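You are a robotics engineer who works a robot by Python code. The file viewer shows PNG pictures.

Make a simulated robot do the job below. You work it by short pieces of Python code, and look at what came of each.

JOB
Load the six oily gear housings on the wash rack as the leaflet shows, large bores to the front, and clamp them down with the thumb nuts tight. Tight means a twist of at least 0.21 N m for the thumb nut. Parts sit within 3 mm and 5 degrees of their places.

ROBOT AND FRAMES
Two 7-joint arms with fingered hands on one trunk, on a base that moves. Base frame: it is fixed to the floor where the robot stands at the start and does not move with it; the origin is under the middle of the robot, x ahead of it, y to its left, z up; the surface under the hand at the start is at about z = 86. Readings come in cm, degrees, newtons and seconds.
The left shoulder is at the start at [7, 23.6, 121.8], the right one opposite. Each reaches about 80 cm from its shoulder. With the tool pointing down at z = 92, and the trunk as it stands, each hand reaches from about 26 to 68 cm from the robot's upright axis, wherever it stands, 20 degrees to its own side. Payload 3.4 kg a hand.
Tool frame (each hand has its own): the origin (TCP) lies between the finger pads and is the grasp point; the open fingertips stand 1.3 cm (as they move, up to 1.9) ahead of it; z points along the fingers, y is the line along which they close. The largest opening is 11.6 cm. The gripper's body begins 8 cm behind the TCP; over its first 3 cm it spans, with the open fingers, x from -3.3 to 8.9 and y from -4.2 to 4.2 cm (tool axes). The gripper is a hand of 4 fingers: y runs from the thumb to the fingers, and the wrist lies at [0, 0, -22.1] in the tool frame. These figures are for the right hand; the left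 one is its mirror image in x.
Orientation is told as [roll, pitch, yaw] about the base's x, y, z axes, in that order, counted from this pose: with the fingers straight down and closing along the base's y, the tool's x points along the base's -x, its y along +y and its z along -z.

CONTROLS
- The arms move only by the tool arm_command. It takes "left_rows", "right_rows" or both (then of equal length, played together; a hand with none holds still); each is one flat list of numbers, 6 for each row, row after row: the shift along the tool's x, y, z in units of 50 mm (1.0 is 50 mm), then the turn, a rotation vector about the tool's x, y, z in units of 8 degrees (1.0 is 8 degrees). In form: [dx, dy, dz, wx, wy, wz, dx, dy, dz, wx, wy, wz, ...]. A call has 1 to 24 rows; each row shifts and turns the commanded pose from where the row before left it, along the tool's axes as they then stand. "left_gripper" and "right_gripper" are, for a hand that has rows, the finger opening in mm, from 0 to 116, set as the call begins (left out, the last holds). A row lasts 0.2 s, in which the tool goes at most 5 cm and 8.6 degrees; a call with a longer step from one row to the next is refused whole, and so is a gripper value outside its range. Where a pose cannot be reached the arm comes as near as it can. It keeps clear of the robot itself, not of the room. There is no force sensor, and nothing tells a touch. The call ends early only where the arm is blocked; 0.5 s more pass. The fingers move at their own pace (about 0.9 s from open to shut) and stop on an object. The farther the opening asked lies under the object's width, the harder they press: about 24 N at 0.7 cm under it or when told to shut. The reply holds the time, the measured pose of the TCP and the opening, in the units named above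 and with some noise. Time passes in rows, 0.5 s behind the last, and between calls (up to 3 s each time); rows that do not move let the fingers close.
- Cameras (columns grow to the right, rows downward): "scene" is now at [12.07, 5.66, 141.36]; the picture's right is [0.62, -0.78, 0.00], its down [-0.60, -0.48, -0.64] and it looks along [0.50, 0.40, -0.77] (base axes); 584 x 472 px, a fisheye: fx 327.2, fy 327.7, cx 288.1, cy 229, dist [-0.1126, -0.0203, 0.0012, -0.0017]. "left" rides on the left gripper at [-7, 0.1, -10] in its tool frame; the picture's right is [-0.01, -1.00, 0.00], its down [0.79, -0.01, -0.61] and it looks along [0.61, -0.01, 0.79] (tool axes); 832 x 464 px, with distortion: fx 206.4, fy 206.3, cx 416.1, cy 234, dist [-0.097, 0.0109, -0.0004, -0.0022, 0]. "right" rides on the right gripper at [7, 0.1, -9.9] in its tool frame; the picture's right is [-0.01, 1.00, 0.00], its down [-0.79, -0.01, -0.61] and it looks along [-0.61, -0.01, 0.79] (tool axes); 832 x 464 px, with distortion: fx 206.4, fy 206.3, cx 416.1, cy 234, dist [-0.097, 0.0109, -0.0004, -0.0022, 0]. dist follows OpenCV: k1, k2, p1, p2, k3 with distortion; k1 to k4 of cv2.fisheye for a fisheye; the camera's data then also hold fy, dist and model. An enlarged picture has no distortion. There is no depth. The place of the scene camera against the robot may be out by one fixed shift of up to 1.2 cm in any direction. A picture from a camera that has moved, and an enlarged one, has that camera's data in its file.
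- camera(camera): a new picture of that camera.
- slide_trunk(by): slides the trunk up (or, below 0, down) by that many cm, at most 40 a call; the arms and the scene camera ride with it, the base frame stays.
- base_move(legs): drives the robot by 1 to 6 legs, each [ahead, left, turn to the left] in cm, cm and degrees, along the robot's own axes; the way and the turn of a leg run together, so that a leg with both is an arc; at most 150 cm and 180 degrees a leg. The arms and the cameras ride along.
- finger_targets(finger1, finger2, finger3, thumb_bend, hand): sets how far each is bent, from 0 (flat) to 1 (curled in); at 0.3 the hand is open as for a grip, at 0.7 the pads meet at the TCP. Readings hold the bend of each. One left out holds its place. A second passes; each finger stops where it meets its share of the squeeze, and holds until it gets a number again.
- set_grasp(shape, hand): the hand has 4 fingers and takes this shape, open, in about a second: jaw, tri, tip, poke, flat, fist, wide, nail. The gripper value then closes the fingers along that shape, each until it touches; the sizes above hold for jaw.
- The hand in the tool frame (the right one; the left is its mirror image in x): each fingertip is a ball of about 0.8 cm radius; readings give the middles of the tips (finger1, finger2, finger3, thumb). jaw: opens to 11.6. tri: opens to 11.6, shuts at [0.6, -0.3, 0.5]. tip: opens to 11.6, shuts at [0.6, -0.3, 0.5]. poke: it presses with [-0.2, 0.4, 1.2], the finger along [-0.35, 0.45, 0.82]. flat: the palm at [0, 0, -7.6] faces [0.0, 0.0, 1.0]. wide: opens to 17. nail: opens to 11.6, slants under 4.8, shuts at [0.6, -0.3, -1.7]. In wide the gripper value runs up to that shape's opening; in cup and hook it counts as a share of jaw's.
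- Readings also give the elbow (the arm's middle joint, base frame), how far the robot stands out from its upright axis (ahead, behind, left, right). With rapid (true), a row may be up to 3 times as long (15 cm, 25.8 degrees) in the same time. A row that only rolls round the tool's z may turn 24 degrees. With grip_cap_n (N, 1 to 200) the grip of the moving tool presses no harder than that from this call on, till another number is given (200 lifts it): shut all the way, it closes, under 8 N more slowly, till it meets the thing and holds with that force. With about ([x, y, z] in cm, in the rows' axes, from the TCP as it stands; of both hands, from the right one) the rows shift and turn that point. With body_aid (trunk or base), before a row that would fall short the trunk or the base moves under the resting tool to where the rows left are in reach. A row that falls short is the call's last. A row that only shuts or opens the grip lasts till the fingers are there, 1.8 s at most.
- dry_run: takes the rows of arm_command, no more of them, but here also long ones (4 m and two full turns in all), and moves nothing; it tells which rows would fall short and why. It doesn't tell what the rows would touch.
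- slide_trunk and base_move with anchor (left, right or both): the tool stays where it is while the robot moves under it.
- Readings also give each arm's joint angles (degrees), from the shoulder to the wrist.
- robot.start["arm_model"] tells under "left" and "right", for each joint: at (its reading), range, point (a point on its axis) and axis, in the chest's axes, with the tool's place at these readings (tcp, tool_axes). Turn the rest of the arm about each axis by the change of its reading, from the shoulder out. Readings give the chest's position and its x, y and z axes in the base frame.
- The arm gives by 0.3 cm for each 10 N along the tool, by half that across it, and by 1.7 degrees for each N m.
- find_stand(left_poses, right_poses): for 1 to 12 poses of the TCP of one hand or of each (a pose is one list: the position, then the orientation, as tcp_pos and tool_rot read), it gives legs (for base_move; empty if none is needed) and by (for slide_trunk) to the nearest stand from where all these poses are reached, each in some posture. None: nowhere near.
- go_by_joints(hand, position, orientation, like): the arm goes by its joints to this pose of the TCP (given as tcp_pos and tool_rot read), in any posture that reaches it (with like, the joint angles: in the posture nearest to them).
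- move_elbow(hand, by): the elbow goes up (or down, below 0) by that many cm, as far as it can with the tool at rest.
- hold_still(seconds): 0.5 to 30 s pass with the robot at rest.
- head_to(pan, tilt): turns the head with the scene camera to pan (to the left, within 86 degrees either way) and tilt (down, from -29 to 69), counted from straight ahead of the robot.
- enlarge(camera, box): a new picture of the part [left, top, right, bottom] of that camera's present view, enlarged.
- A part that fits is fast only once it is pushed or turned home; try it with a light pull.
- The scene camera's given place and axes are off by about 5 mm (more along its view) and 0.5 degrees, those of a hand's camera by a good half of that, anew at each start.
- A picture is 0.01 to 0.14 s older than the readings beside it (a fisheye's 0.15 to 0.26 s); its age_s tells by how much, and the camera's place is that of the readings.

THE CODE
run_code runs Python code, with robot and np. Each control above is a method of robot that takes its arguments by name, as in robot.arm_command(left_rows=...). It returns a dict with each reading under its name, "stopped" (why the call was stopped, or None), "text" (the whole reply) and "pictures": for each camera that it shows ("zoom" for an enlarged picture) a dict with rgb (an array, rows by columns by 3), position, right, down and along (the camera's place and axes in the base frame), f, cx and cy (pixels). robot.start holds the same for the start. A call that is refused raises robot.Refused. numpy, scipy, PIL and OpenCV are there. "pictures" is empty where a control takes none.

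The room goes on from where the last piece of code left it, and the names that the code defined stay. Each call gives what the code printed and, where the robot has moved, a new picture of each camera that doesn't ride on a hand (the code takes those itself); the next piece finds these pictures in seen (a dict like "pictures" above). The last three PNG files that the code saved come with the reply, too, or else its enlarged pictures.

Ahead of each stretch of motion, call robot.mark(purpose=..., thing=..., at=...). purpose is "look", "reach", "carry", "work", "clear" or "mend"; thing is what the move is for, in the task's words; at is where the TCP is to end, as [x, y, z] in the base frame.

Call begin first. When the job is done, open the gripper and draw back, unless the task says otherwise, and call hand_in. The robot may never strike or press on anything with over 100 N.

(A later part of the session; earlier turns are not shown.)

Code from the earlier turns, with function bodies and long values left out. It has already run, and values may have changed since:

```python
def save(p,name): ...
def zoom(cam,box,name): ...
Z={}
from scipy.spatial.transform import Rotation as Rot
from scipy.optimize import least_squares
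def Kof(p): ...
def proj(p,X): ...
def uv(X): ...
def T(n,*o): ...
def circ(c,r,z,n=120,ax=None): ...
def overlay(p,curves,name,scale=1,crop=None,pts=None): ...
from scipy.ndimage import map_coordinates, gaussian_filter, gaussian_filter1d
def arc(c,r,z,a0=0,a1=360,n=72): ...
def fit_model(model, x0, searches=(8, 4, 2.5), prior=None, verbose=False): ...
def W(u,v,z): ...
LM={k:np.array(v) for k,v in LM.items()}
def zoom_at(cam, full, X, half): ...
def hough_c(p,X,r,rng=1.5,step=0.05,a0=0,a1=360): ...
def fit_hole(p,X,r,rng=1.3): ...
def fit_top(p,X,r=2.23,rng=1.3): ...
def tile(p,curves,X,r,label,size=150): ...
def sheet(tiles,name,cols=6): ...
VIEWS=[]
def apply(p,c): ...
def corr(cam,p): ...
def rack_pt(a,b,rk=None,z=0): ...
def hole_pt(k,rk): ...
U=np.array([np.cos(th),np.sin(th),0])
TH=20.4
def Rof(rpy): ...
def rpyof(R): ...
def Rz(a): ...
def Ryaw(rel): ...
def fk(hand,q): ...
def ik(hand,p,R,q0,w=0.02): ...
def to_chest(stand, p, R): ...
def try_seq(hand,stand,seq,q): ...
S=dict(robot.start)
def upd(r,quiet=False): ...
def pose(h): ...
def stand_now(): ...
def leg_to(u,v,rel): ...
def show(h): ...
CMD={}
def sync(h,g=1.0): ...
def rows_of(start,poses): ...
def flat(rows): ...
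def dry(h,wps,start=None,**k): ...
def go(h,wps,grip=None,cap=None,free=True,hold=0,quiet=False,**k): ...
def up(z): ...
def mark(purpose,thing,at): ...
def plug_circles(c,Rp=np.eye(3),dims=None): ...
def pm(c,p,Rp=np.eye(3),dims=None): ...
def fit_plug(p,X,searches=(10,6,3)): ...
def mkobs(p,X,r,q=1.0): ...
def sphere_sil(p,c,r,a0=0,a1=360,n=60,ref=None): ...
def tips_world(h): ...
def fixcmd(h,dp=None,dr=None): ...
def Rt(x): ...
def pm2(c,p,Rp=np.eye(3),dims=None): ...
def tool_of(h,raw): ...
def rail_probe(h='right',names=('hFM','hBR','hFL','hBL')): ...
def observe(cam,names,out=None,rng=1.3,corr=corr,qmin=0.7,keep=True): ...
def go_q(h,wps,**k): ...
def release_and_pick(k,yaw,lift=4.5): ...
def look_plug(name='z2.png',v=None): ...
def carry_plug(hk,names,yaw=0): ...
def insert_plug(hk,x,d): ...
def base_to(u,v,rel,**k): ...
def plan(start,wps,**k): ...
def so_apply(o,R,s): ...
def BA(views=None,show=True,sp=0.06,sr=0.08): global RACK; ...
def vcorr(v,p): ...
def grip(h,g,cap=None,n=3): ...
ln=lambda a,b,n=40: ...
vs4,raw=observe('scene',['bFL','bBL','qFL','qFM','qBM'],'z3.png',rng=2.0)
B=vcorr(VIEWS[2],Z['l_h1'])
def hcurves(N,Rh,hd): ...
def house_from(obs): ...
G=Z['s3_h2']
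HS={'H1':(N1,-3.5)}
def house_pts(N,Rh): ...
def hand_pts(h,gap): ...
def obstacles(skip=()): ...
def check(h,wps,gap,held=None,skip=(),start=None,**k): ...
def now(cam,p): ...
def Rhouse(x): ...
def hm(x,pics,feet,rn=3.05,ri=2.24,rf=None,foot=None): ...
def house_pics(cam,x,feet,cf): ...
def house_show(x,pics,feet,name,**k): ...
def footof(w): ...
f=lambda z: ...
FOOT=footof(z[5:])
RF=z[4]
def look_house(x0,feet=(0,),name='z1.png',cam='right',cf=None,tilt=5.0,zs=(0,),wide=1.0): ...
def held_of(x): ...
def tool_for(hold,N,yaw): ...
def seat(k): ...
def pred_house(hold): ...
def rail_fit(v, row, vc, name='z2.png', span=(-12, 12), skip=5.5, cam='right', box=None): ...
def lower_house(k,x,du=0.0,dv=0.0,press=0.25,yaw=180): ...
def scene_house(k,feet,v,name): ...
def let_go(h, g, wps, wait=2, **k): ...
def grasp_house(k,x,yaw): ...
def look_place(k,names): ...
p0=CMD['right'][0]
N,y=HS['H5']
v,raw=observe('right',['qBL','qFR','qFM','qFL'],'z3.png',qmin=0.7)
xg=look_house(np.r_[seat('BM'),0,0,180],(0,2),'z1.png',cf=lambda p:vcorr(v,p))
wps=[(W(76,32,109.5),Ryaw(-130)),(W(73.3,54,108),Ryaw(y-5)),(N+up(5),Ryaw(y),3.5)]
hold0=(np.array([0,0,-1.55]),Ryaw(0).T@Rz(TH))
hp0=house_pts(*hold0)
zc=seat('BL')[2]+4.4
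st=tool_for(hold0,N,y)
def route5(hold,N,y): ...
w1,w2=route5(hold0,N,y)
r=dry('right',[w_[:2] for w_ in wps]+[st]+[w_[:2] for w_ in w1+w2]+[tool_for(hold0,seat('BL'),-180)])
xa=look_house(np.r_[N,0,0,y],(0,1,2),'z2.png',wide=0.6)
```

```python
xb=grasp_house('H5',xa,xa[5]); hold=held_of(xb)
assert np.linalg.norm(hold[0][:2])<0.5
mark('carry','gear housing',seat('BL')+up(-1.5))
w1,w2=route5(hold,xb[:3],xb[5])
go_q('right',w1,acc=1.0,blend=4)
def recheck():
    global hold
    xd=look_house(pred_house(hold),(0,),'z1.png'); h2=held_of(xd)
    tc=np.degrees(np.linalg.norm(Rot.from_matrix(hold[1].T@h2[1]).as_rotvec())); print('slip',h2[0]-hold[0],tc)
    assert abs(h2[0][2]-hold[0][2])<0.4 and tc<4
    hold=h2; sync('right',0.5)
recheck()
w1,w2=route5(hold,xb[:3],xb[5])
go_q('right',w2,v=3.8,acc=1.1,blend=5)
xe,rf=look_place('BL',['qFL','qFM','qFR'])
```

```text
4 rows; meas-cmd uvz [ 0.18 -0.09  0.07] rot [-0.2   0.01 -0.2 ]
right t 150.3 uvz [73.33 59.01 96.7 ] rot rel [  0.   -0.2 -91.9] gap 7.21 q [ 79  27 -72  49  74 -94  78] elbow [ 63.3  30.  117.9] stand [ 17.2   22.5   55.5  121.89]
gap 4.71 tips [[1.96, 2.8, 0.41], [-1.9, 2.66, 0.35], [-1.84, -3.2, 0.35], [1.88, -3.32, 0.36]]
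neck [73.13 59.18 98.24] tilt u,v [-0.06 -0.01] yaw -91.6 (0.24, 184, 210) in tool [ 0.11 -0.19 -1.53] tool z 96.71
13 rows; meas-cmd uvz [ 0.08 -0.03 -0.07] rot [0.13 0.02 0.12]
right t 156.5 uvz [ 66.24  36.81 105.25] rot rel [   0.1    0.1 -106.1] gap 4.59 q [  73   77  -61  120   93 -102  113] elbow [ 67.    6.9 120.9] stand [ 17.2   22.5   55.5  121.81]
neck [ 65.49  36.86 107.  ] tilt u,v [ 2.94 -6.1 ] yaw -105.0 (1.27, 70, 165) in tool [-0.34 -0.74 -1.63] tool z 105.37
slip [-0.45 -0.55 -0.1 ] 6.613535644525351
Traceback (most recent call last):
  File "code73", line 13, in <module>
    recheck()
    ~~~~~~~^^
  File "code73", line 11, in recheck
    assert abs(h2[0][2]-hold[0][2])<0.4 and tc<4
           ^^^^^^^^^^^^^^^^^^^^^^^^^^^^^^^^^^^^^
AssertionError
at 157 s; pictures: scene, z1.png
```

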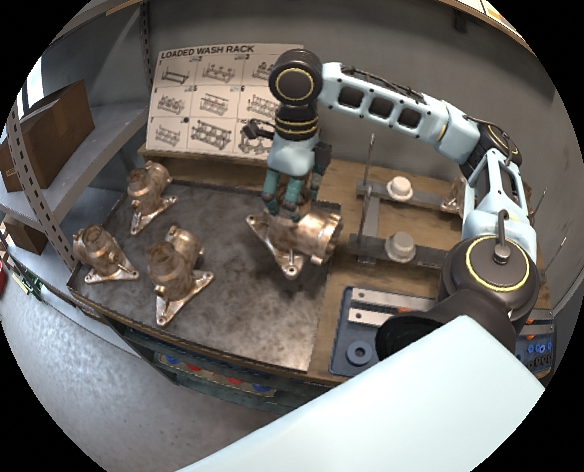

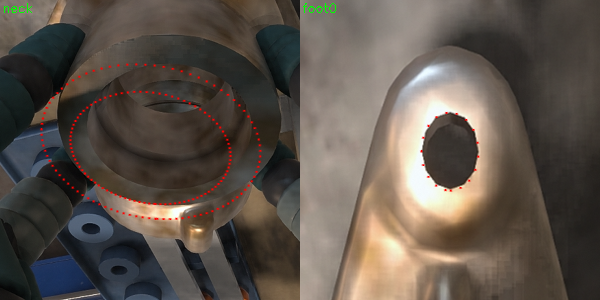

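```python
def hough2(p,X,rs,rng,step):
    im=gaussian_filter(p['rgb'].astype(float).mean(2),1.5); gy,gx=np.gradient(im)
    g=np.arange(-rng,rng+1e-6,step); D=np.array([(a,b,0) for a in g for b in g]); sc=0
    for r in rs:
        P=arc(X,r,X[2],n=48); q=proj(p,P); t=np.gradient(q,axis=0); t/=np.linalg.norm(t,axis=1)[:,None]; n=np.c_[t[:,1],-t[:,0]]
        Q=proj(p,(P[None]+D[:,None]).reshape(-1,3)).reshape(len(D),-1,2)
        sc=sc+np.minimum(np.abs(map_coordinates(gx,[Q[...,1],Q[...,0]],order=1)*n[:,0]+map_coordinates(gy,[Q[...,1],Q[...,0]],order=1)*n[:,1]),2).mean(1)
    return np.array(X)+D[np.argmax(sc)]
def look_house(x0,feet=(0,),name='z1.png',cam='right',cf=None,tilt=5.0,zs=(0,),wide=1.0,hand='right'):
    cf=(lambda p:now(cam,p)) if cf is None else cf; x0=np.array(x0,float)
    full=cf(robot.camera(camera=cam)['pictures'][cam]); pics={'n':cf(zoom_at(cam,full,x0[:3],4.2))}
    best=None
    for X in [x0[:3]]+[hough2(pics['n'],x0[:3]+up(dz),(2.24,3.04),0.9,0.06) for dz in zs]:
        x,q=fit_model(lambda x:hm(np.r_[x,x0[5]],pics,[],rn=3.04),np.r_[X,x0[3:5]],searches=(12,7,4),prior=lambda x:(x[3:5]-x0[3:5])/tilt)
        if best is None or q[1]>best[1][1]: best=(x,q)
    x0[:5]=best[0]
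    for i in feet:
        z=zoom_at(cam,full,x0[:3]+Rhouse(x0)@FOOT[i],1.5+wide); pics[i]=None if z is None else cf(z)
    for i in feet[:1]:
        if pics[i] is None: continue
        P=x0[:3]+Rhouse(x0)@FOOT[i]; X,sc=hough_c(pics[i],P,RF,wide,0.04)
        s=least_squares(lambda w:np.r_[proj(pics[i],x0[:3]+Rhouse(np.r_[x0[:3],w])@FOOT[i])[0]-proj(pics[i],X)[0],0.3*(w-x0[3:])*[3,1,1]],x0[3:]); x0[3:]=s.x
    x,q=fit_model(lambda x:hm(x,pics,feet,rn=3.04),x0,searches=(9,5,3),prior=lambda x:x[3:5]/tilt)
    house_show(x,pics,feet,name,rn=3.04)
    raw=robot.camera(camera=hand)['pictures'][hand]; tp,tR=tool_of(hand,raw)
    print('neck',uv(x[:3]),'tilt u,v',x[3:5],'yaw %.1f'%x[5],q,'in tool',(x[:3]-tp)@tR,'tool z %.2f'%tp[2]); return x
recheck()
```

```text
neck [ 66.19  37.27 106.8 ] tilt u,v [ 1.48 -0.61] yaw -107.0 (0.21, 197, 213) in tool [ 0.25 -0.18 -1.43] tool z 105.37
slip [0.15 0.01 0.1 ] 1.7456982798787661
at 157 s; pictures: z1.png
```

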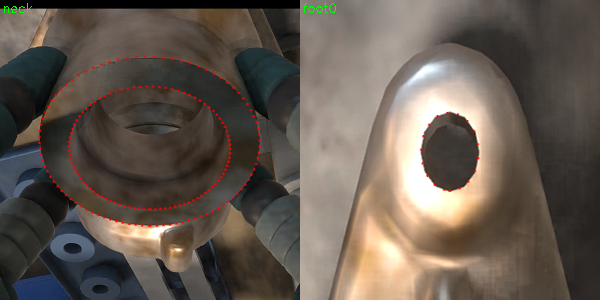

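```python
w1,w2=route5(hold,xb[:3],xb[5])
go_q('right',w2,v=3.8,acc=1.1,blend=5)
xe,rf=look_place('BL',['qFL','qFM','qFR'])
```

```text
21 rows; meas-cmd uvz [ 0.33 -0.14 -0.12] rot [-0.26  0.33 -0.18]
right t 161.4 uvz [ 93.2   14.74 104.31] rot rel [   0.3   -1.7 -179.3] gap 4.55 q [  69   86  -56   60   83 -102  118] elbow [ 65.4   3.  121.8] stand [ 17.2   22.5   55.5  121.77]
right [ 0.   -0.26 -0.52  0.13 -0.1  -0.19] +- [0.04 0.15 0.19 0.05 0.05 0.06]
rack [79.4  25.88 89.64 20.43 18.47 19.48] {'p': 91.42, 'b': 89.44, 'q': 92.58} stands {2: [-0.04, -0.08, 0.03], 3: [-0.0, 0.05, 0.0], 4: [0.07, -0.08, -0.03]}
right [-0.02 -0.01  0.03 -0.05  0.03 -0.03] mm {'qFR': 0.38}
rail seen at du 0.00 dz 0.03 (0.27, 101, 108)
neck [ 93.51  15.05 105.81] tilt u,v [0.   0.28] yaw -180.1 (0.4, 157, 198) in tool [ 0.41 -0.15 -1.39] tool z 104.43
plug - base [-0.28  0.01 -4.17]
at 161 s; pictures: scene, z3.png, z2.png, z1.png
```

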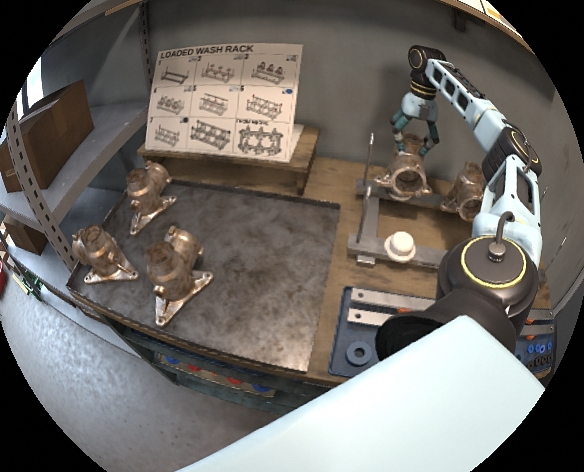

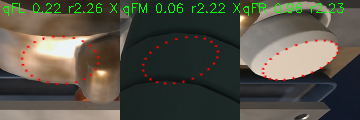

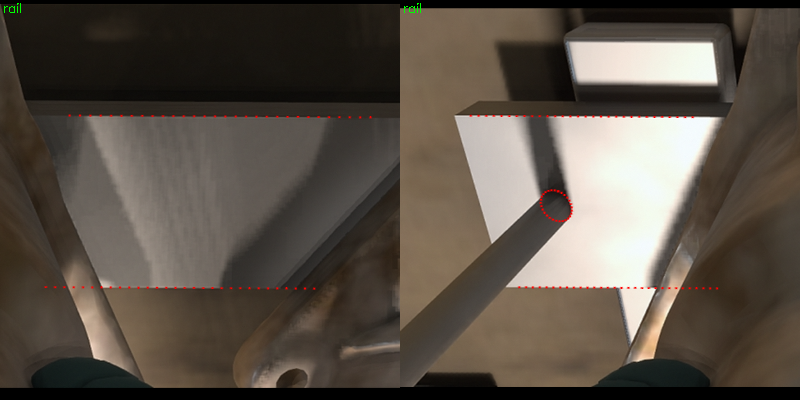

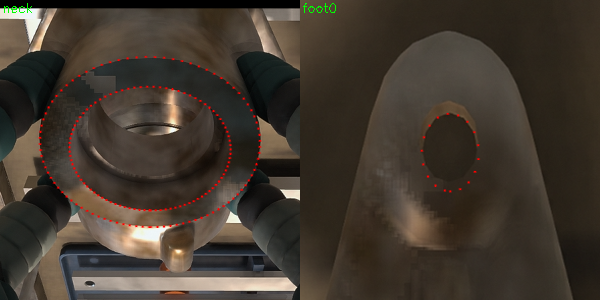

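```python
v=VIEWS[-1]; cf=lambda p:vcorr(v,p); x0=xe.copy(); x0[4]=-0.3
pics=house_pics('right',x0,[0],cf)
xe,q=fit_model(lambda x:hm(x,pics,[0],rn=3.04),x0,searches=(5,3),prior=lambda x:x[3:5]/5); house_show(xe,pics,[0],'z3.png',rn=3.04)
print(uv(xe[:3]),xe[3:],q,'plug - base',uv(LM['hBL']-(xe[:3]+Rhouse(xe)@[0,0,-12])))
assert q[1]>170
QVIS=['qFL','qFM','qFR']
xf=lower_house('BL',xe)
z=zoom('scene',[365,130,455,220],'z2.png')
```

```text
[ 93.54  15.05 105.85] [  -0.03   -0.18 -179.98] (0.28, 181, 210) plug - base [-0.4   0.02 -4.21]
move [-0.37  0.01 -3.41]
7 rows; meas-cmd uvz [ 0.15 -0.21  0.24] rot [-0.09 -0.04  0.03]
right t 163.5 uvz [ 92.66  14.67 101.01] rot rel [   0.1   -1.5 -179.1] gap 4.55 q [ 63  88 -59  62  88 -94 119] elbow [ 65.2   2.1 121.7] stand [ 17.22  22.51  55.5  121.77]
neck [ 93.2   15.05 102.33] tilt u,v [ 0.14 -0.23] yaw 180.0 (0.3, 184, 209) in tool [ 0.48 -0.15 -1.41] tool z 100.93
seat error [ 0.03 -0.01 -0.1 ] {'qFR': array([0.32, 0.6 ])}
at 164 s; pictures: scene, z3.png, z1.png, z2.png
```

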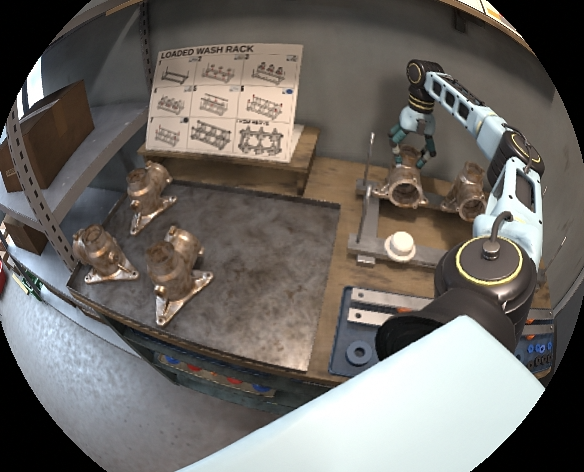

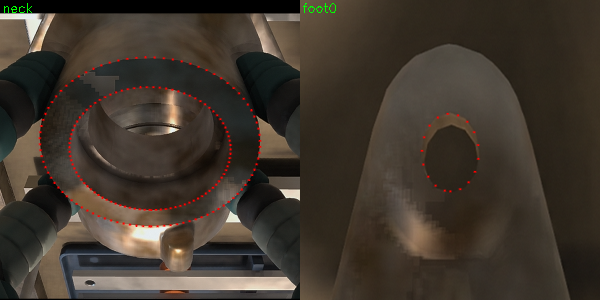

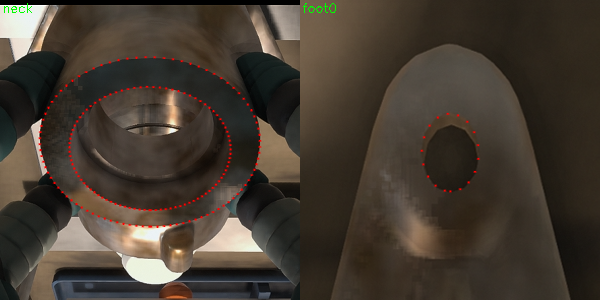

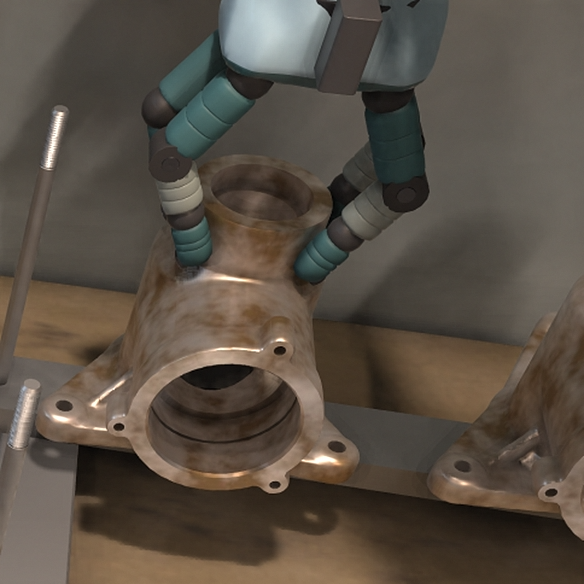

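```python
HS['H5']=(seat('BL'),180.0)
vs6,raw=observe('scene',['qFL','bFL','bBL'],None,rng=2.0); BA(show=1)
p=vcorr(vs6,z); Nn=seat('BL'); Rn=Rz(180+TH)
A_=vcorr(vs4,Z['s4_h1']) if False else Z['s4_h1']
def cxr(N,R,x,r,zc,n=80): t=np.linspace(0,2*np.pi,n); return N+np.c_[np.full(n,x),r*np.cos(t),-zc+r*np.sin(t)]@R.T
x,q=fit_model(lambda x:[(p,cxr(Nn,Rn,x[0],x[1],x[3]),dict(minstr=1.5)),(p,cxr(Nn,Rn,x[0],x[2],x[3]),dict(minstr=1.5))],[8.6,3.7,3.0,6.1],searches=(14,8,4)); print(x,q)
overlay(p,[cxr(Nn,Rn,x[0],x[1],x[3]),cxr(Nn,Rn,x[0],x[2],x[3]),circ(Nn,3.04,Nn[2])]+[circ(Nn+Rn@f,RF,Nn[2]+f[2],20) for f in FOOT[1:]],'z1.png')
N1_,y1_=W(55.12,40.2,98.2),-3.7
overlay(B,[cxr(N1_,Rz(y1_+TH),x[0],x[1],x[3]),circ(N1_,3.04,N1_[2]),circ(N1_+Rz(y1_+TH)@FOOT[0],1.3,N1_[2]-11.2,40)],'z2.png')
```

```text
scene [-0.18  0.65 -1.04  0.18 -0.34 -0.23] +- [0.18 0.22 0.23 0.19 0.19 0.19]
rack [79.4  25.88 89.63 20.43 18.47 19.48] {'p': 91.41, 'b': 89.44, 'q': 92.58} stands {2: [-0.03, -0.08, 0.03], 3: [-0.0, 0.05, 0.0], 4: [0.07, -0.08, -0.03]}
scene [-0.16 -0.03  0.07 -0.05  0.02  0.08] mm {'qFL': 0.18, 'bFL': 0.04, 'bBL': 0.02}
[8.07 4.11 3.31 6.79] (0.34, 104, 158)
at 164 s; pictures: z1.png, z2.png
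```

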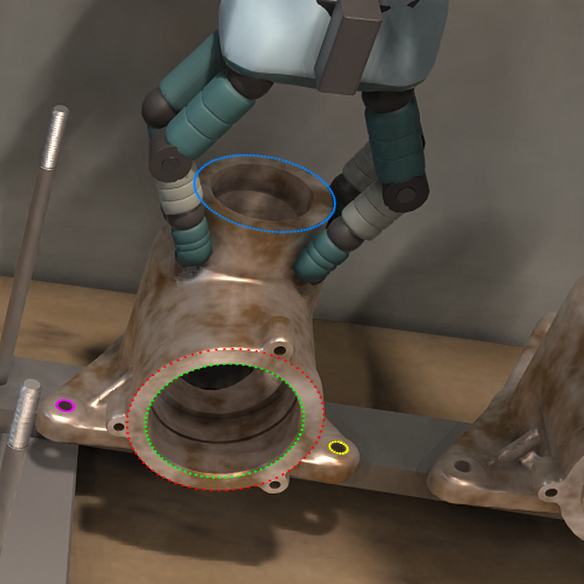

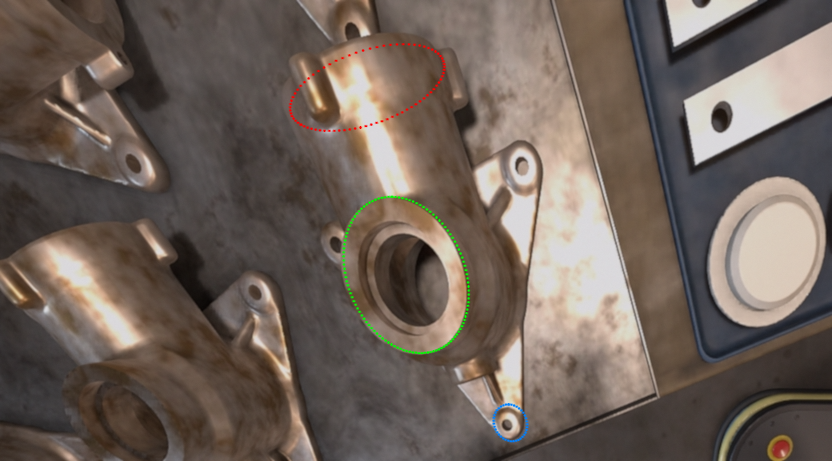

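```python
x,q=fit_model(lambda x:[(p,cxr(Nn,Rn,x[0],x[1],x[3]),dict(minstr=1.5)),(p,cxr(Nn,Rn,x[0],x[2],x[3]),dict(minstr=1.5)),(B,cxr(N1_,Rz(y1_+TH),x[0],x[1],x[3])[4:17],dict(minstr=1.5,inner=N1_))],[8.7,4.05,3.28,6.3],searches=(8,5,3)); print(x,q)
_hp=house_pts
def house_pts(N,Rh):
    t=np.linspace(0,2*np.pi,28,endpoint=False)
    ex=np.vstack([np.c_[np.full(28,x_),r_*np.cos(t),-6.3+r_*np.sin(t)] for x_,r_ in((5,4.1),(7,4.1),(8.75,4.1),(8.75,5.0),(7,5.0))])
    return np.vstack([_hp(N,Rh),N+ex@Rh.T])
hp0=house_pts(*hold0)
N,y=HS['H2']; p0=CMD['right'][0]
wl=[(p0+up(3.5),None,2.5),(W(87,16,108.8),Ryaw(-160),3.5)]
wps=[(W(72,28,109),Ryaw(-95)),(W(56,53,107.5),Ryaw(y-15)),(N+up(5),Ryaw(y),3.5)]
check('right',wl,7.2,blend=2.5); check('right',wps,7.2,start=wl[-1][:2],blend=6,w=8.4)
def route2(hold,N,y):
    w1=[tool_for(hold,np.r_[N[:2],zc-5],y)+(2.0,),tool_for(hold,W(57,51,zc),-35)+(3,),tool_for(hold,W(63,38,zc),-104)+(3.5,)]
    w2=[tool_for(hold,W(64,24,zc),-108),tool_for(hold,W(64.3,10,zc),-116),tool_for(hold,W(66,-6,zc),-155),tool_for(hold,W(68,-20,zc),-180),tool_for(hold,seat('FR')+up(3.4)-0.3*U,-180)+(2.5,)]
    return w1,w2
w1,w2=route2(hold0,N,y); st=tool_for(hold0,N,y)
check('right',w1,5,held=hp0,skip=('H2',),start=st,acc=1.0,blend=4)
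check('right',w2,5,held=hp0,skip=('H2',),start=w1[-1][:2],v=3.8,acc=1.1,blend=5)
r=dry('right',[w_[:2] for w_ in wl+wps]+[st]+[w_[:2] for w_ in w1+w2]+[tool_for(hold0,seat('FR'),-180)])
```

```text
[8.1  4.11 3.31 6.77] (0.28, 108, 148)
6 rows; near: {'rodBL': (2.6, [93, 15, 101]), 'H5': (0.6, [93, 15, 102])}
22 rows; near: {'rodFL': (2.6, [78, 23, 109])}
18 rows; near: {'H3': (3.1, [55, 59, 98])}
21 rows; near: {'rodFL': (3.4, [64, 31, 105]), 'rodFR': (3.1, [73, -22, 104]), 'plugFL': (2.0, [65, 6, 105]), 'plugFM': (1.9, [66, -6, 105]), 'plugFR': (1.4, [73, -22, 104]), 'H1': (1.9, [73, -22, 104])}
dry: right hand would fall short: row 12, 13, 14, 15 (row 12: joint 2, 6 at its end (1 is at the shoulder); short by 12.3 cm and 29.0 degrees; another posture of the arm reaches the last pose; with body_aid the robot looks for a place from which the rows are in reach)
right fingertips at the last pose, as now bent (base frame): [[79.6, 3.2, 100.5], [75.9, 2.3, 100.4], [74.1, 7.1, 100.5], [77.4, 9.0, 100.5]]
at 164 s; pictures: scene
```

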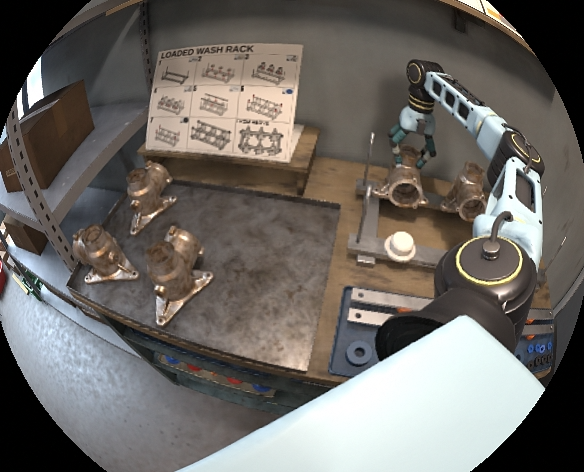

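```python
def route2(hold,N,y):
    w1=[tool_for(hold,np.r_[N[:2],zc-5],y)+(2.0,),tool_for(hold,W(57,51,zc),-35)+(3,),tool_for(hold,W(63,38,zc),-104)+(3.5,)]
    w2=[tool_for(hold,W(65,25,zc),-108),tool_for(hold,W(65.5,14,zc),-112),tool_for(hold,W(71.5,4,zc),-145),tool_for(hold,W(72.3,-13,zc),-178),tool_for(hold,seat('FR')+up(3.4)-0.4*U,-180)+(2.5,)]
    return w1,w2
w1,w2=route2(hold0,N,y)
check('right',w2,5,held=hp0,skip=('H2',),start=w1[-1][:2],v=3.8,acc=1.1,blend=4)
r=dry('right',[w_[:2] for w_ in wl+wps]+[st]+[w_[:2] for w_ in w1+w2]+[tool_for(hold0,seat('FR'),-180)])
q=np.array(S['right_joint angles']); stn=stand_now()
for dz in (0,6):
  q=np.array([80,40,-70,90,85,-95,30.])
  for w_ in [st]+w1+w2:
    pc,Rc=to_chest((stn[0],stn[1],stn[2],stn[3]+dz),w_[0],w_[1]); q,e=ik('right',pc,Rc,q); print(dz,np.round(uv(w_[0])),np.round(q),round(e,2))
```

```text
22 rows; near: {'rodFL': (2.7, [64, 30, 105]), 'rodFR': (3.1, [73, -22, 104]), 'plugFL': (1.9, [68, 10, 105]), 'plugFM': (1.9, [72, -11, 105]), 'plugFR': (1.3, [73, -19, 105]), 'H1': (1.3, [73, -19, 105]), 'H4': (2.2, [72, -10, 105])}
dry: every row is in reach
right fingertips at the last pose, as now bent (base frame): [[79.6, 3.2, 100.5], [75.9, 2.3, 100.4], [74.1, 7.1, 100.5], [77.4, 9.0, 100.5]]
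0 [55. 59. 97.] [ 78.  27. -79.  83.  79. -94.  17.] 0.0
0 [ 55.  59. 100.] [ 81.  26. -77.  83.  81. -98.  17.] 0.0
0 [ 57.  51. 105.] [  83.   43.  -72.  103.   88. -104.   60.] 0.0
0 [ 63.  38. 105.] [  81.   74.  -70.  123.   94. -102.  118.] 0.0
0 [ 65.  25. 105.] [ 84. 106. -72. 136. 100. -97. 104.] 0.0
0 [ 66.  14. 105.] [ 89. 133. -76. 140. 101. -98.  85.] 0.0
0 [ 71.   4. 105.] [ 87. 140. -78. 122.  97. -97.  93.] 0.0
0 [ 72. -13. 105.] [  97.  147.  -79.   98.   86. -105.   93.] 0.0
0 [ 73. -22. 104.] [  95.  143.  -80.   75.   83. -102.   77.] 0.0
6 [55. 59. 97.] [ 73.  26. -82.  80.  75. -88.  16.] 0.0
6 [ 55.  59. 100.] [ 76.  26. -80.  82.  77. -92.  16.] 0.0
6 [ 57.  51. 105.] [ 77.  44. -75. 105.  82. -98.  59.] 0.0
6 [ 63.  38. 105.] [ 73.  75. -73. 124.  87. -93. 117.] 0.0
6 [ 65.  25. 105.] [ 75. 108. -77. 137.  92. -85. 104.] 0.0
6 [ 66.  14. 105.] [ 77. 134. -84. 141.  93. -81.  84.] 0.0
6 [ 71.   4. 105.] [ 77. 141. -87. 123.  95. -81.  93.] 0.0
6 [ 72. -13. 105.] [ 47. 147. -96.  99. 126. -58.  83.] 0.01
6 [ 73. -22. 104.] [  56.  140. -104.   76.  127.  -64.   70.] 0.0
at 164 s; pictures: scene
```

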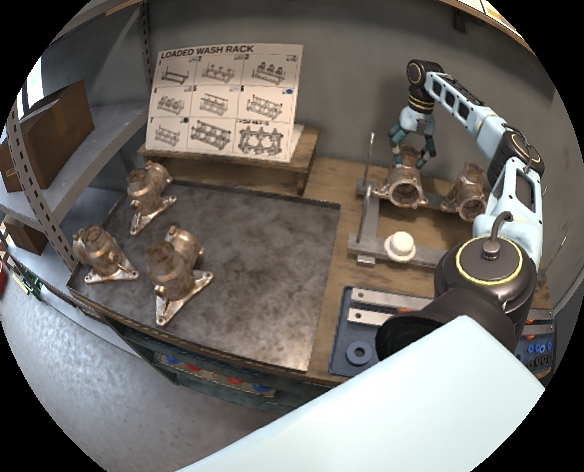

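```python
mark('clear','gear housing',wl[-1][0])
let_go('right',72,wl,blend=2.5)
v,raw=observe('right',['qFR','qFM','qFL'],None,qmin=0.7); BA(show=1)
xg=look_house(np.r_[seat('BL'),0,0,180],(1,2),'z1.png',cf=lambda p:vcorr(v,p),wide=0.4); print('placed error',uv(xg[:3]-seat('BL')))
mark('reach','gear housing',N+up(-1.55))
base_to(17.3,26,38,anchor='right'); sync('right',1); sync('left',0.7); show('right')
v,raw=observe('right',['qFR','qFM','qFL'],None,qmin=0.7); BA(show=1)
def route2(hold,N,y):
    w1=[tool_for(hold,np.r_[N[:2],zc-5],y)+(2.0,),tool_for(hold,W(57,51,zc),-35)+(3,),tool_for(hold,W(63,38,zc),-104)+(3.5,)]
    w2=[tool_for(hold,W(64,24,zc),-108),tool_for(hold,W(64.5,11,zc),-116),tool_for(hold,W(68,-4,zc),-152),tool_for(hold,W(70.5,-18,zc),-180),tool_for(hold,seat('FR')+up(3.4)-0.3*U,-180)+(2.5,)]
    return w1,w2
w1,w2=route2(hold0,N,y)
check('right',w2,5,held=hp0,skip=('H2',),start=w1[-1][:2],v=3.8,acc=1.1,blend=5)
r=dry('right',[w_[:2] for w_ in wps]+[st]+[w_[:2] for w_ in w1+w2]+[tool_for(hold0,seat('FR'),-180)])
assert 'every row' in r['text']
go_q('right',wps,blend=6,w=8.4); sync('right',0.5)
xa=look_house(np.r_[N,0,0,y],(0,1,2),'z2.png',wide=0.6)
```

```text
right t 166.6 uvz [ 87.05  15.66 108.77] rot rel [   0.     0.1 -160.1] gap 7.07 q [  67   98  -54   83   91 -103  111] elbow [ 62.9  -1.7 123.8] stand [ 17.2   22.5   55.5  121.76]
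right [-0.   -0.27 -0.52  0.13 -0.1  -0.19] +- [0.04 0.15 0.19 0.05 0.05 0.06]
rack [79.4  25.86 89.64 20.44 18.47 19.48] {'p': 91.42, 'b': 89.45, 'q': 92.58} stands {2: [-0.03, -0.09, 0.03], 3: [-0.0, 0.03, 0.01], 4: [0.06, -0.03, -0.04]}
right [-0.01  0.07 -0.01  0.06  0.   -0.04] mm {'qFL': 0.56}
neck [ 93.21  15.01 102.55] tilt u,v [0.13 0.02] yaw 180.0 (0.37, 215, 247) in tool [5.53 2.87 6.53] tool z 109.06
placed error [ 0.05 -0.02  0.11]
leg [2.62, 2.33, -17.5] -> [ 17.16  25.41  37.6  122.07] []
right t 169.9 uvz [ 87.02  15.5  108.98] rot rel [  -0.1    0.2 -160.5] gap 7.07 q [  78   67  -55   70   77 -110  108] elbow [ 62.6   0.4 120.9] stand [ 17.16  25.41  37.6  122.07]
right [ 0.   -0.27 -0.52  0.13 -0.1  -0.19] +- [0.04 0.15 0.19 0.05 0.05 0.06]
rack [79.4  25.88 89.64 20.43 18.47 19.48] {'p': 91.42, 'b': 89.44, 'q': 92.58} stands {3: [-0.0, 0.05, 0.0], 4: [0.06, -0.01, -0.04], 5: [-0.0, -0.07, 0.01]}
right [-0.   -0.01  0.   -0.01  0.    0.01] mm {'qFL': 0.1}
20 rows; near: {'rodFL': (3.4, [64, 31, 105]), 'rodFR': (3.1, [73, -22, 104]), 'plugFL': (1.9, [66, 6, 105]), 'plugFM': (1.9, [69, -8, 105]), 'plugFR': (1.5, [73, -21, 104]), 'H1': (1.9, [73, -22, 104])}
dry: every row is in reach
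right fingertips at the last pose, as now bent (base frame): [[80.1, 1.6, 100.4], [76.5, 0.3, 100.4], [73.5, 8.6, 100.4], [77.0, 10.0, 100.4]]
22 rows; meas-cmd uvz [ 0.09 -0.01 -0.12] rot [-0.21  0.09  0.2 ]
right t 175.7 uvz [ 55.16  59.28 103.13] rot rel [-0.2  0.1  3.8] gap 7.07 q [ 88   4 -81  69  85 -98   8] elbow [ 58.4  29.  121.6] stand [ 17.16  25.4   37.6  122.06]
neck [54.98 59.12 98.08] tilt u,v [ 0.   -0.05] yaw 3.2 (0.25, 274, 286) in tool [ 0.26 -0.12  5.02] tool z 103.10
at 176 s; pictures: scene, z1.png, z2.png
```

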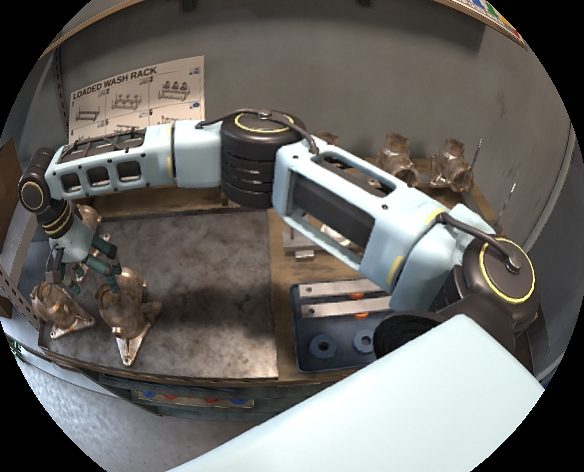

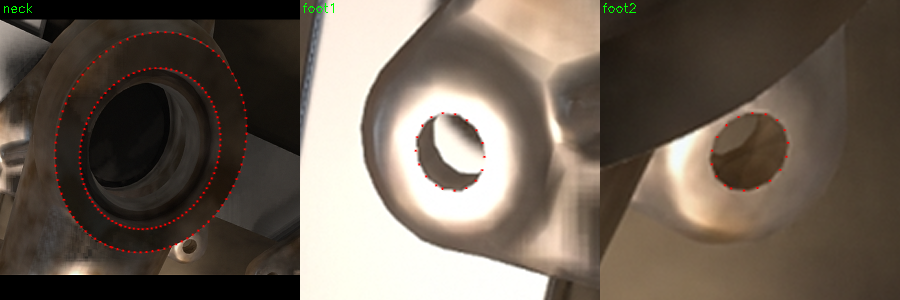

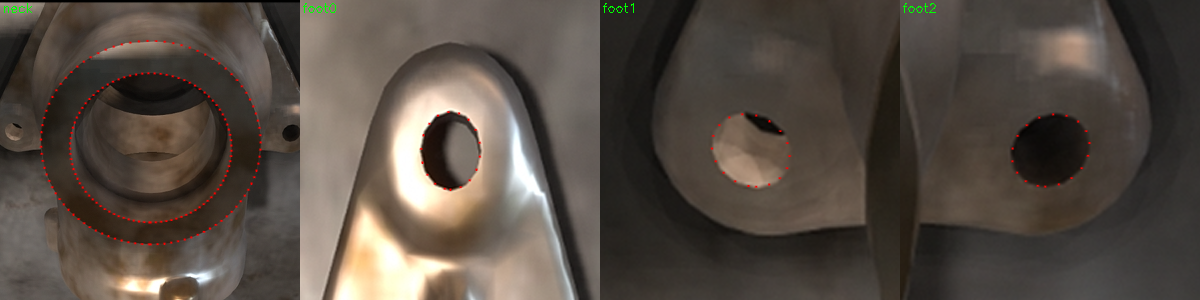

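```python
xb=grasp_house('H2',xa,xa[5]); hold=held_of(xb)
assert np.linalg.norm(hold[0][:2])<0.5
mark('carry','gear housing',seat('FR')+up(-1.5))
w1,w2=route2(hold,xb[:3],xb[5])
go_q('right',w1,acc=1.0,blend=4)
recheck()
w1,w2=route2(hold,xb[:3],xb[5]); w2[-1]=tool_for(hold,seat('FR')+up(3.4)-0.6*U,-180)+(2.5,)
go_q('right',w2,v=3.8,acc=1.1,blend=5)
xe,rf=look_place('FR',['qFL','qFM','bFR','bBR'])
```

```text
4 rows; meas-cmd uvz [ 0.2  -0.12 -0.23] rot [-0.31  0.08  0.06]
right t 177.0 uvz [55.06 59.02 96.34] rot rel [-0.3  0.1  3.3] gap 7.07 q [ 82   4 -86  69  82 -91   9] elbow [ 58.4  28.4 118.7] stand [ 17.16  25.4   37.6  122.04]
gap 4.47 tips [[1.96, 3.08, 0.45], [-1.93, 3.17, 0.37], [-1.92, -2.97, 0.46], [1.94, -2.89, 0.32]]
neck [54.92 59.27 98.3 ] tilt u,v [-0.04 -0.12] yaw 3.2 (0.24, 200, 217) in tool [ 0.12  0.04 -1.58] tool z 96.72
18 rows; meas-cmd uvz [ 0.21 -0.07 -0.15] rot [ 0.05 -0.11 -0.34]
right t 183.6 uvz [ 63.14  37.83 105.12] rot rel [   0.1    0.2 -104.3] gap 4.45 q [  83   51  -73  113   90 -102  113] elbow [ 64.6   8.2 120.9] stand [ 17.16  25.4   37.6  122.37]
neck [ 63.22  37.84 106.72] tilt u,v [ 1.18 -0.59] yaw -104.5 (0.26, 190, 215) in tool [-0.06  0.1  -1.51] tool z 105.21
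slip [-0.18  0.05  0.07] 1.301275498348851
20 rows; meas-cmd uvz [-0.07 -0.49 -0.32] rot [-0.26 -0.17  0.03]
right t 188.4 uvz [ 73.07 -22.29 104.01] rot rel [   0.2   -1.  -179.8] gap 4.45 q [ 76 121 -78  75  96 -92  82] elbow [ 43.6 -15.  125.2] stand [ 17.16  25.4   37.6  121.85]
right [ 0.   -0.27 -0.53  0.13 -0.11 -0.2 ] +- [0.04 0.15 0.19 0.05 0.05 0.06]
rack [79.4  25.87 89.63 20.43 18.48 19.49] {'p': 91.41, 'b': 89.44, 'q': 92.58} stands {3: [-0.0, 0.04, -0.0], 4: [0.05, -0.02, -0.04], 5: [0.01, -0.02, 0.03]}
right [-0.    0.03  0.04  0.06  0.03 -0.  ] mm {'qFL': 0.5, 'qFM': 0.19}
rail seen at du -0.02 dz -0.06 (0.49, 104, 114)
neck [ 73.19 -22.11 105.47] tilt u,v [ 0.01 -0.9 ] yaw -180.0 (0.18, 202, 212) in tool [ 0.03  0.13 -1.48] tool z 103.99
plug - base [ 0.32  0.19 -3.84]
at 188 s; pictures: scene, z3.png, z2.png, z1.png
```

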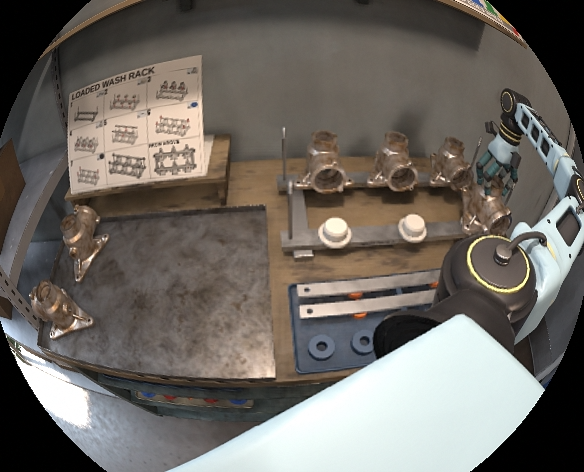

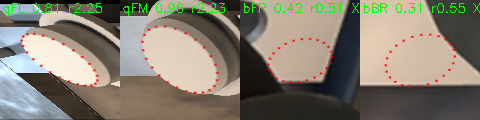

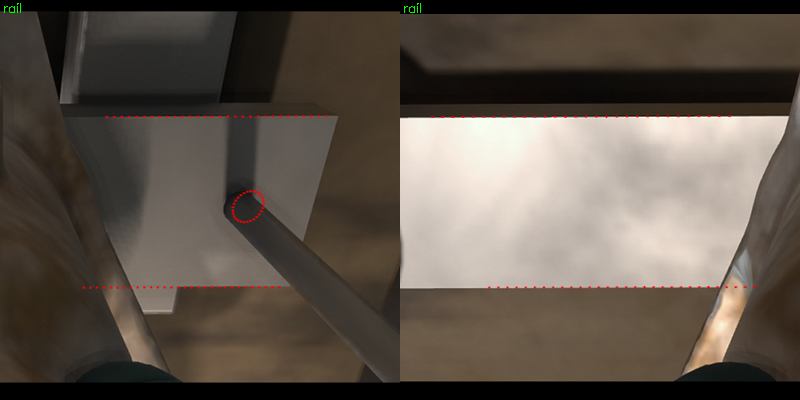

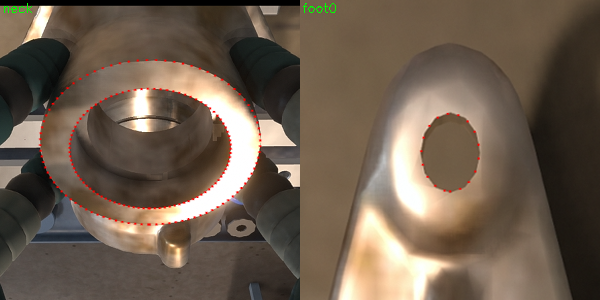

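```python
QVIS=['qFL','qFM']
xf=lower_house('FR',xe,dv=0.04)
z=zoom('scene',[430,150,530,250],'z2.png')
```

```text
move [ 0.49  0.24 -3.04]
7 rows; meas-cmd uvz [ 0.03 -0.09 -0.21] rot [ 0.15  0.23 -0.05]
right t 190.5 uvz [ 73.65 -21.65 100.83] rot rel [  -0.2   -2.3 -179.9] gap 4.45 q [ 78 118 -84  74  96 -90  82] elbow [ 44.5 -15.  124.4] stand [ 17.16  25.4   37.6  121.71]
neck [ 73.66 -21.87 102.42] tilt u,v [-0.08  0.22] yaw 180.0 (0.15, 205, 216) in tool [ 0.02  0.16 -1.45] tool z 100.97
seat error [-0.04  0.04 -0.01] {'qFL': array([ 0.01, -0.27]), 'qFM': array([-0.05, -0.12])}
at 191 s; pictures: scene, z1.png, z2.png
```

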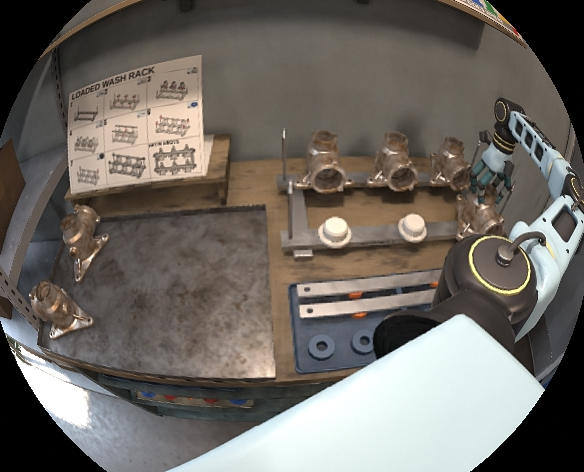

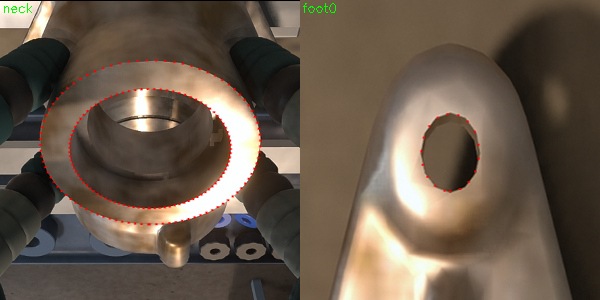

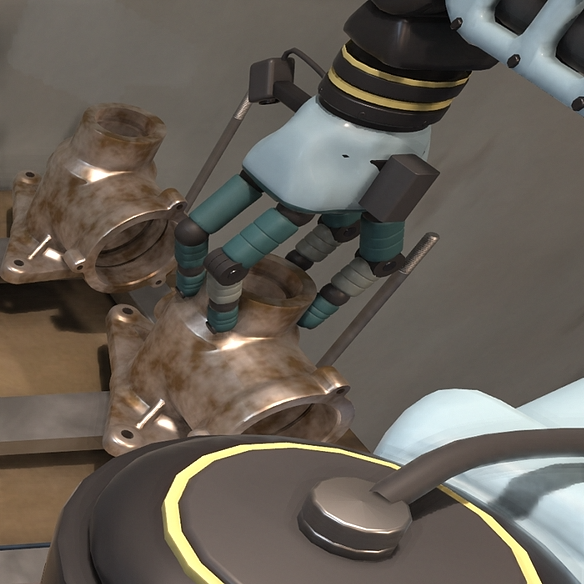

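```python
HS['H2']=(seat('FR'),180.0); p0=CMD['right'][0]
wl=[(p0+up(3.5),None,2.5),(W(71,-16,108),Ryaw(-160),3.5)]
mark('clear','gear housing',wl[-1][0])
let_go('right',72,wl,blend=2.5)
v,raw=observe('right',['qFM','qFL'],None,qmin=0.7); BA(show=1)
xg=look_house(np.r_[seat('FR'),0,0,180],(0,1),'z1.png',cf=lambda p:vcorr(v,p),wide=0.4); print('placed error',uv(xg[:3]-seat('FR')))
N,y=HS['H3']; mark('reach','gear housing',N+up(-1.55))
base_to(17.3,50,42); sync('right',0.7); sync('left',0.7); show('right')
vs7,raw=observe('scene',['qFL','qFM','bFL','bBL'],None,rng=2.0); BA(show=1)
Z['s7']=vcorr(vs7,zoom('scene',[20,170,190,380],'z2.png'))
save(Z['s3_h2'],'z3.png')
```

```text
right t 193.7 uvz [ 70.71 -16.   107.98] rot rel [   0.    -0.1 -159.8] gap 7.3 q [ 78 127 -72  92  98 -98  74] elbow [ 40.6 -15.4 125.7] stand [ 17.16  25.4   37.6  121.77]
right [ 0.   -0.26 -0.53  0.13 -0.11 -0.2 ] +- [0.04 0.15 0.19 0.05 0.05 0.06]
rack [79.4  25.87 89.64 20.43 18.47 19.48] {'p': 91.42, 'b': 89.45, 'q': 92.58} stands {3: [0.0, 0.04, -0.01], 4: [0.06, -0.02, -0.05], 5: [-0.01, -0.04, 0.06]}
right [-0.02 -0.03  0.   -0.01  0.02  0.03] mm {'qFM': 0.22, 'qFL': 0.33}
neck [ 73.7  -21.79 102.49] tilt u,v [ 0.03 -0.  ] yaw 180.0 (0.27, 200, 230) in tool [0.64 6.49 5.59] tool z 108.09
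placed error [-0.    0.11  0.05]
leg [15.86, 18.81, 4.4] -> [ 17.21  50.32  42.1  121.82] []
right t 195.9 uvz [ 74.17  12.63 107.99] rot rel [  -0.1   -0.1 -155.5] gap 7.3 q [ 78 127 -72  92  98 -98  74] elbow [ 44.   10.2 125.6] stand [ 17.21  50.32  42.1  121.82]
scene [-0.15  0.66 -1.05  0.17 -0.32 -0.22] +- [0.17 0.22 0.23 0.18 0.18 0.18]
rack [79.4  25.88 89.64 20.42 18.47 19.48] {'p': 91.42, 'b': 89.45, 'q': 92.58} stands {4: [0.06, -0.01, -0.05], 5: [-0.01, -0.04, 0.05], 6: [0.01, -0.02, 0.01]}
scene [ 0.03 -0.13 -0.02 -0.06  0.03 -0.11] mm {'qFL': 0.18, 'qFM': 0.16}
at 196 s; pictures: scene, z1.png, z2.png, z3.png
```

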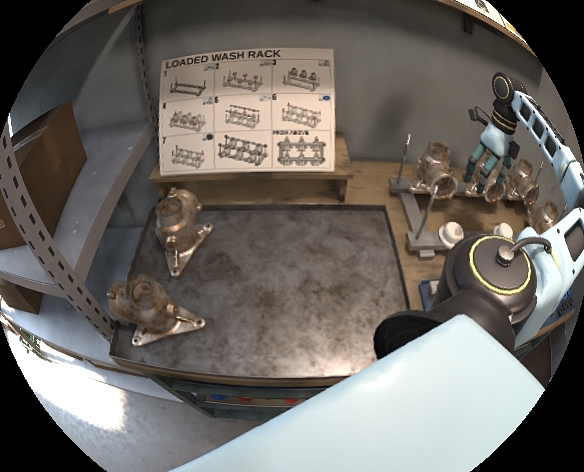

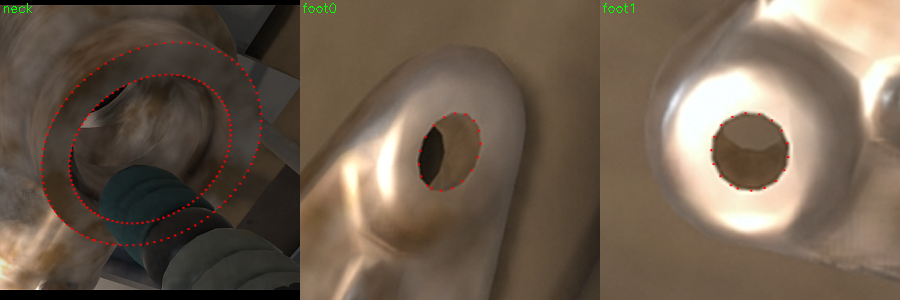

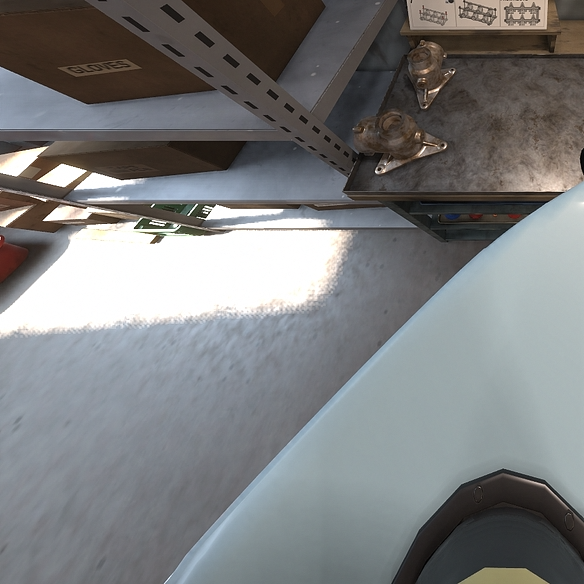

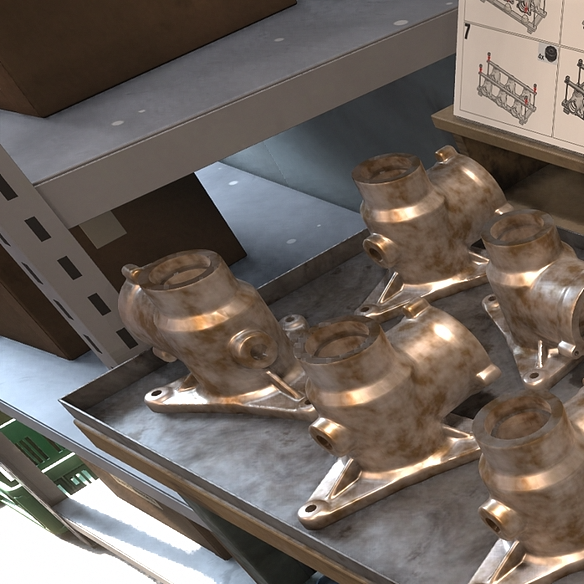

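```python
s7=Z['s7']
T('shelf top corner',(s7,310,113),(G,34,186)); T('shelf low corner',(s7,323,123),(G,66,228)); T('spot',(s7,316,70),(G,118,123)); T('box corner',(s7,276,82),(G,43,117))
HS['H3']=(W(55.0,79.1,98.2),86.8); HS['H6']=(W(75,78.4,98.2),4.2); N,y=HS['H3']
holdB=(np.array([0,0,-1.55]),Ryaw(180).T@Rz(TH)); hpB=house_pts(*holdB)
def route3(hold,N,y):
    w1=[tool_for(hold,np.r_[N[:2],zc-5],y)+(2.0,),tool_for(hold,W(56,70,zc),92)+(3,),tool_for(hold,W(63,45,zc),108)+(3.8,)]
    w2=[tool_for(hold,W(64.3,27,zc),110),tool_for(hold,W(64.5,15,zc),116),tool_for(hold,W(67.5,4,zc),155),tool_for(hold,W(70.5,-3,zc),180),tool_for(hold,seat('FM')+up(3.4)-0.6*U,180)+(2.0,)]
    return w1,w2
wps=[(W(67,30,108.7),Ryaw(-135)),(W(56,72,107),Ryaw(y-183)),(N+up(5),Ryaw(y-180),3.5)]
check('right',wps,7.2,blend=6)
w1,w2=route3(holdB,N,y); st=tool_for(holdB,N,y)
check('right',w1,5,held=hpB,skip=('H3',),start=st,acc=1.0,blend=4)
check('right',w2,5,held=hpB,skip=('H3',),start=w1[-1][:2],v=3.8,acc=1.1,blend=5)
r=dry('right',[w_[:2] for w_ in wps]+[st]+[w_[:2] for w_ in w1+w2]+[tool_for(holdB,seat('FM'),180)])
q=np.array(S['right_joint angles']); stn=stand_now()
for w_ in wps+[st]+w1+w2:
    pc,Rc=to_chest(stn,w_[0],w_[1]); q,e=ik('right',pc,Rc,q); print(np.round(uv(w_[0])),np.round(q),round(e,2))
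```

```text
shelf top corner [ 18.23 105.24 102.81] uv [ 53.77  92.29 102.81] [0.05, 0.05]
shelf low corner [ 18.25 104.85  99.12] uv [53.66 91.91 99.12] [0.13, 0.13]
spot [ 26.11 112.19 103.67] uv [ 63.58  96.06 103.67] [0.47, 0.47]
box corner [ 21.   117.51 103.6 ] uv [ 60.64 102.82 103.6 ] [0.15, 0.15]
19 rows; near: {'rodFL': (2.2, [68, 27, 109]), 'shelving': (3.9, [55, 79, 103])}
15 rows; near: {'H6': (3.7, [55, 79, 98]), 'shelving': (3.9, [55, 79, 97])}
20 rows; near: {'rodFL': (3.3, [64, 19, 105]), 'plugFL': (2.2, [66, 11, 105]), 'plugFM': (1.5, [73, -3, 104]), 'H4': (2.1, [73, -3, 104]), 'H2': (3.6, [73, -3, 104])}
dry: every row is in reach
right fingertips at the last pose, as now bent (base frame): [[67.1, 25.7, 100.3], [70.7, 27.0, 100.3], [73.7, 18.8, 100.4], [70.2, 17.4, 100.3]]
[ 67.  30. 109.] [ 80. 126. -66. 127. 104. -99.  91.] 0.0
[ 56.  72. 107.] [  91.   35.  -79.  105.   94. -102.  119.] 0.0
[ 55.  79. 103.] [ 89.  21. -83.  89.  89. -97. 113.] 0.0
[55. 79. 97.] [ 83.  21. -87.  89.  84. -91. 113.] 0.0
[ 55.  79. 100.] [ 86.  21. -85.  89.  87. -94. 113.] 0.0
[ 56.  70. 105.] [  90.   39.  -80.  110.   93. -100.  112.] 0.0
[ 63.  45. 105.] [ 93.  99. -80. 137.  99. -99.  63.] 0.0
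[ 64.  27. 105.] [  96.  134.  -81.  133.   96. -103.   21.] 0.0
[ 64.  15. 105.] [  95.  144.  -80.  118.   92. -103.  -10.] 0.0
[ 68.   4. 105.] [  92.  138.  -80.   91.   88. -101.  -70.] 0.0
[ 70.  -3. 105.] [  88.  127.  -79.   65.   86.  -99. -111.] 0.0
[ 73.  -3. 104.] [  88.  120.  -80.   56.   86.  -98. -113.] 0.0
at 196 s; pictures: scene
```

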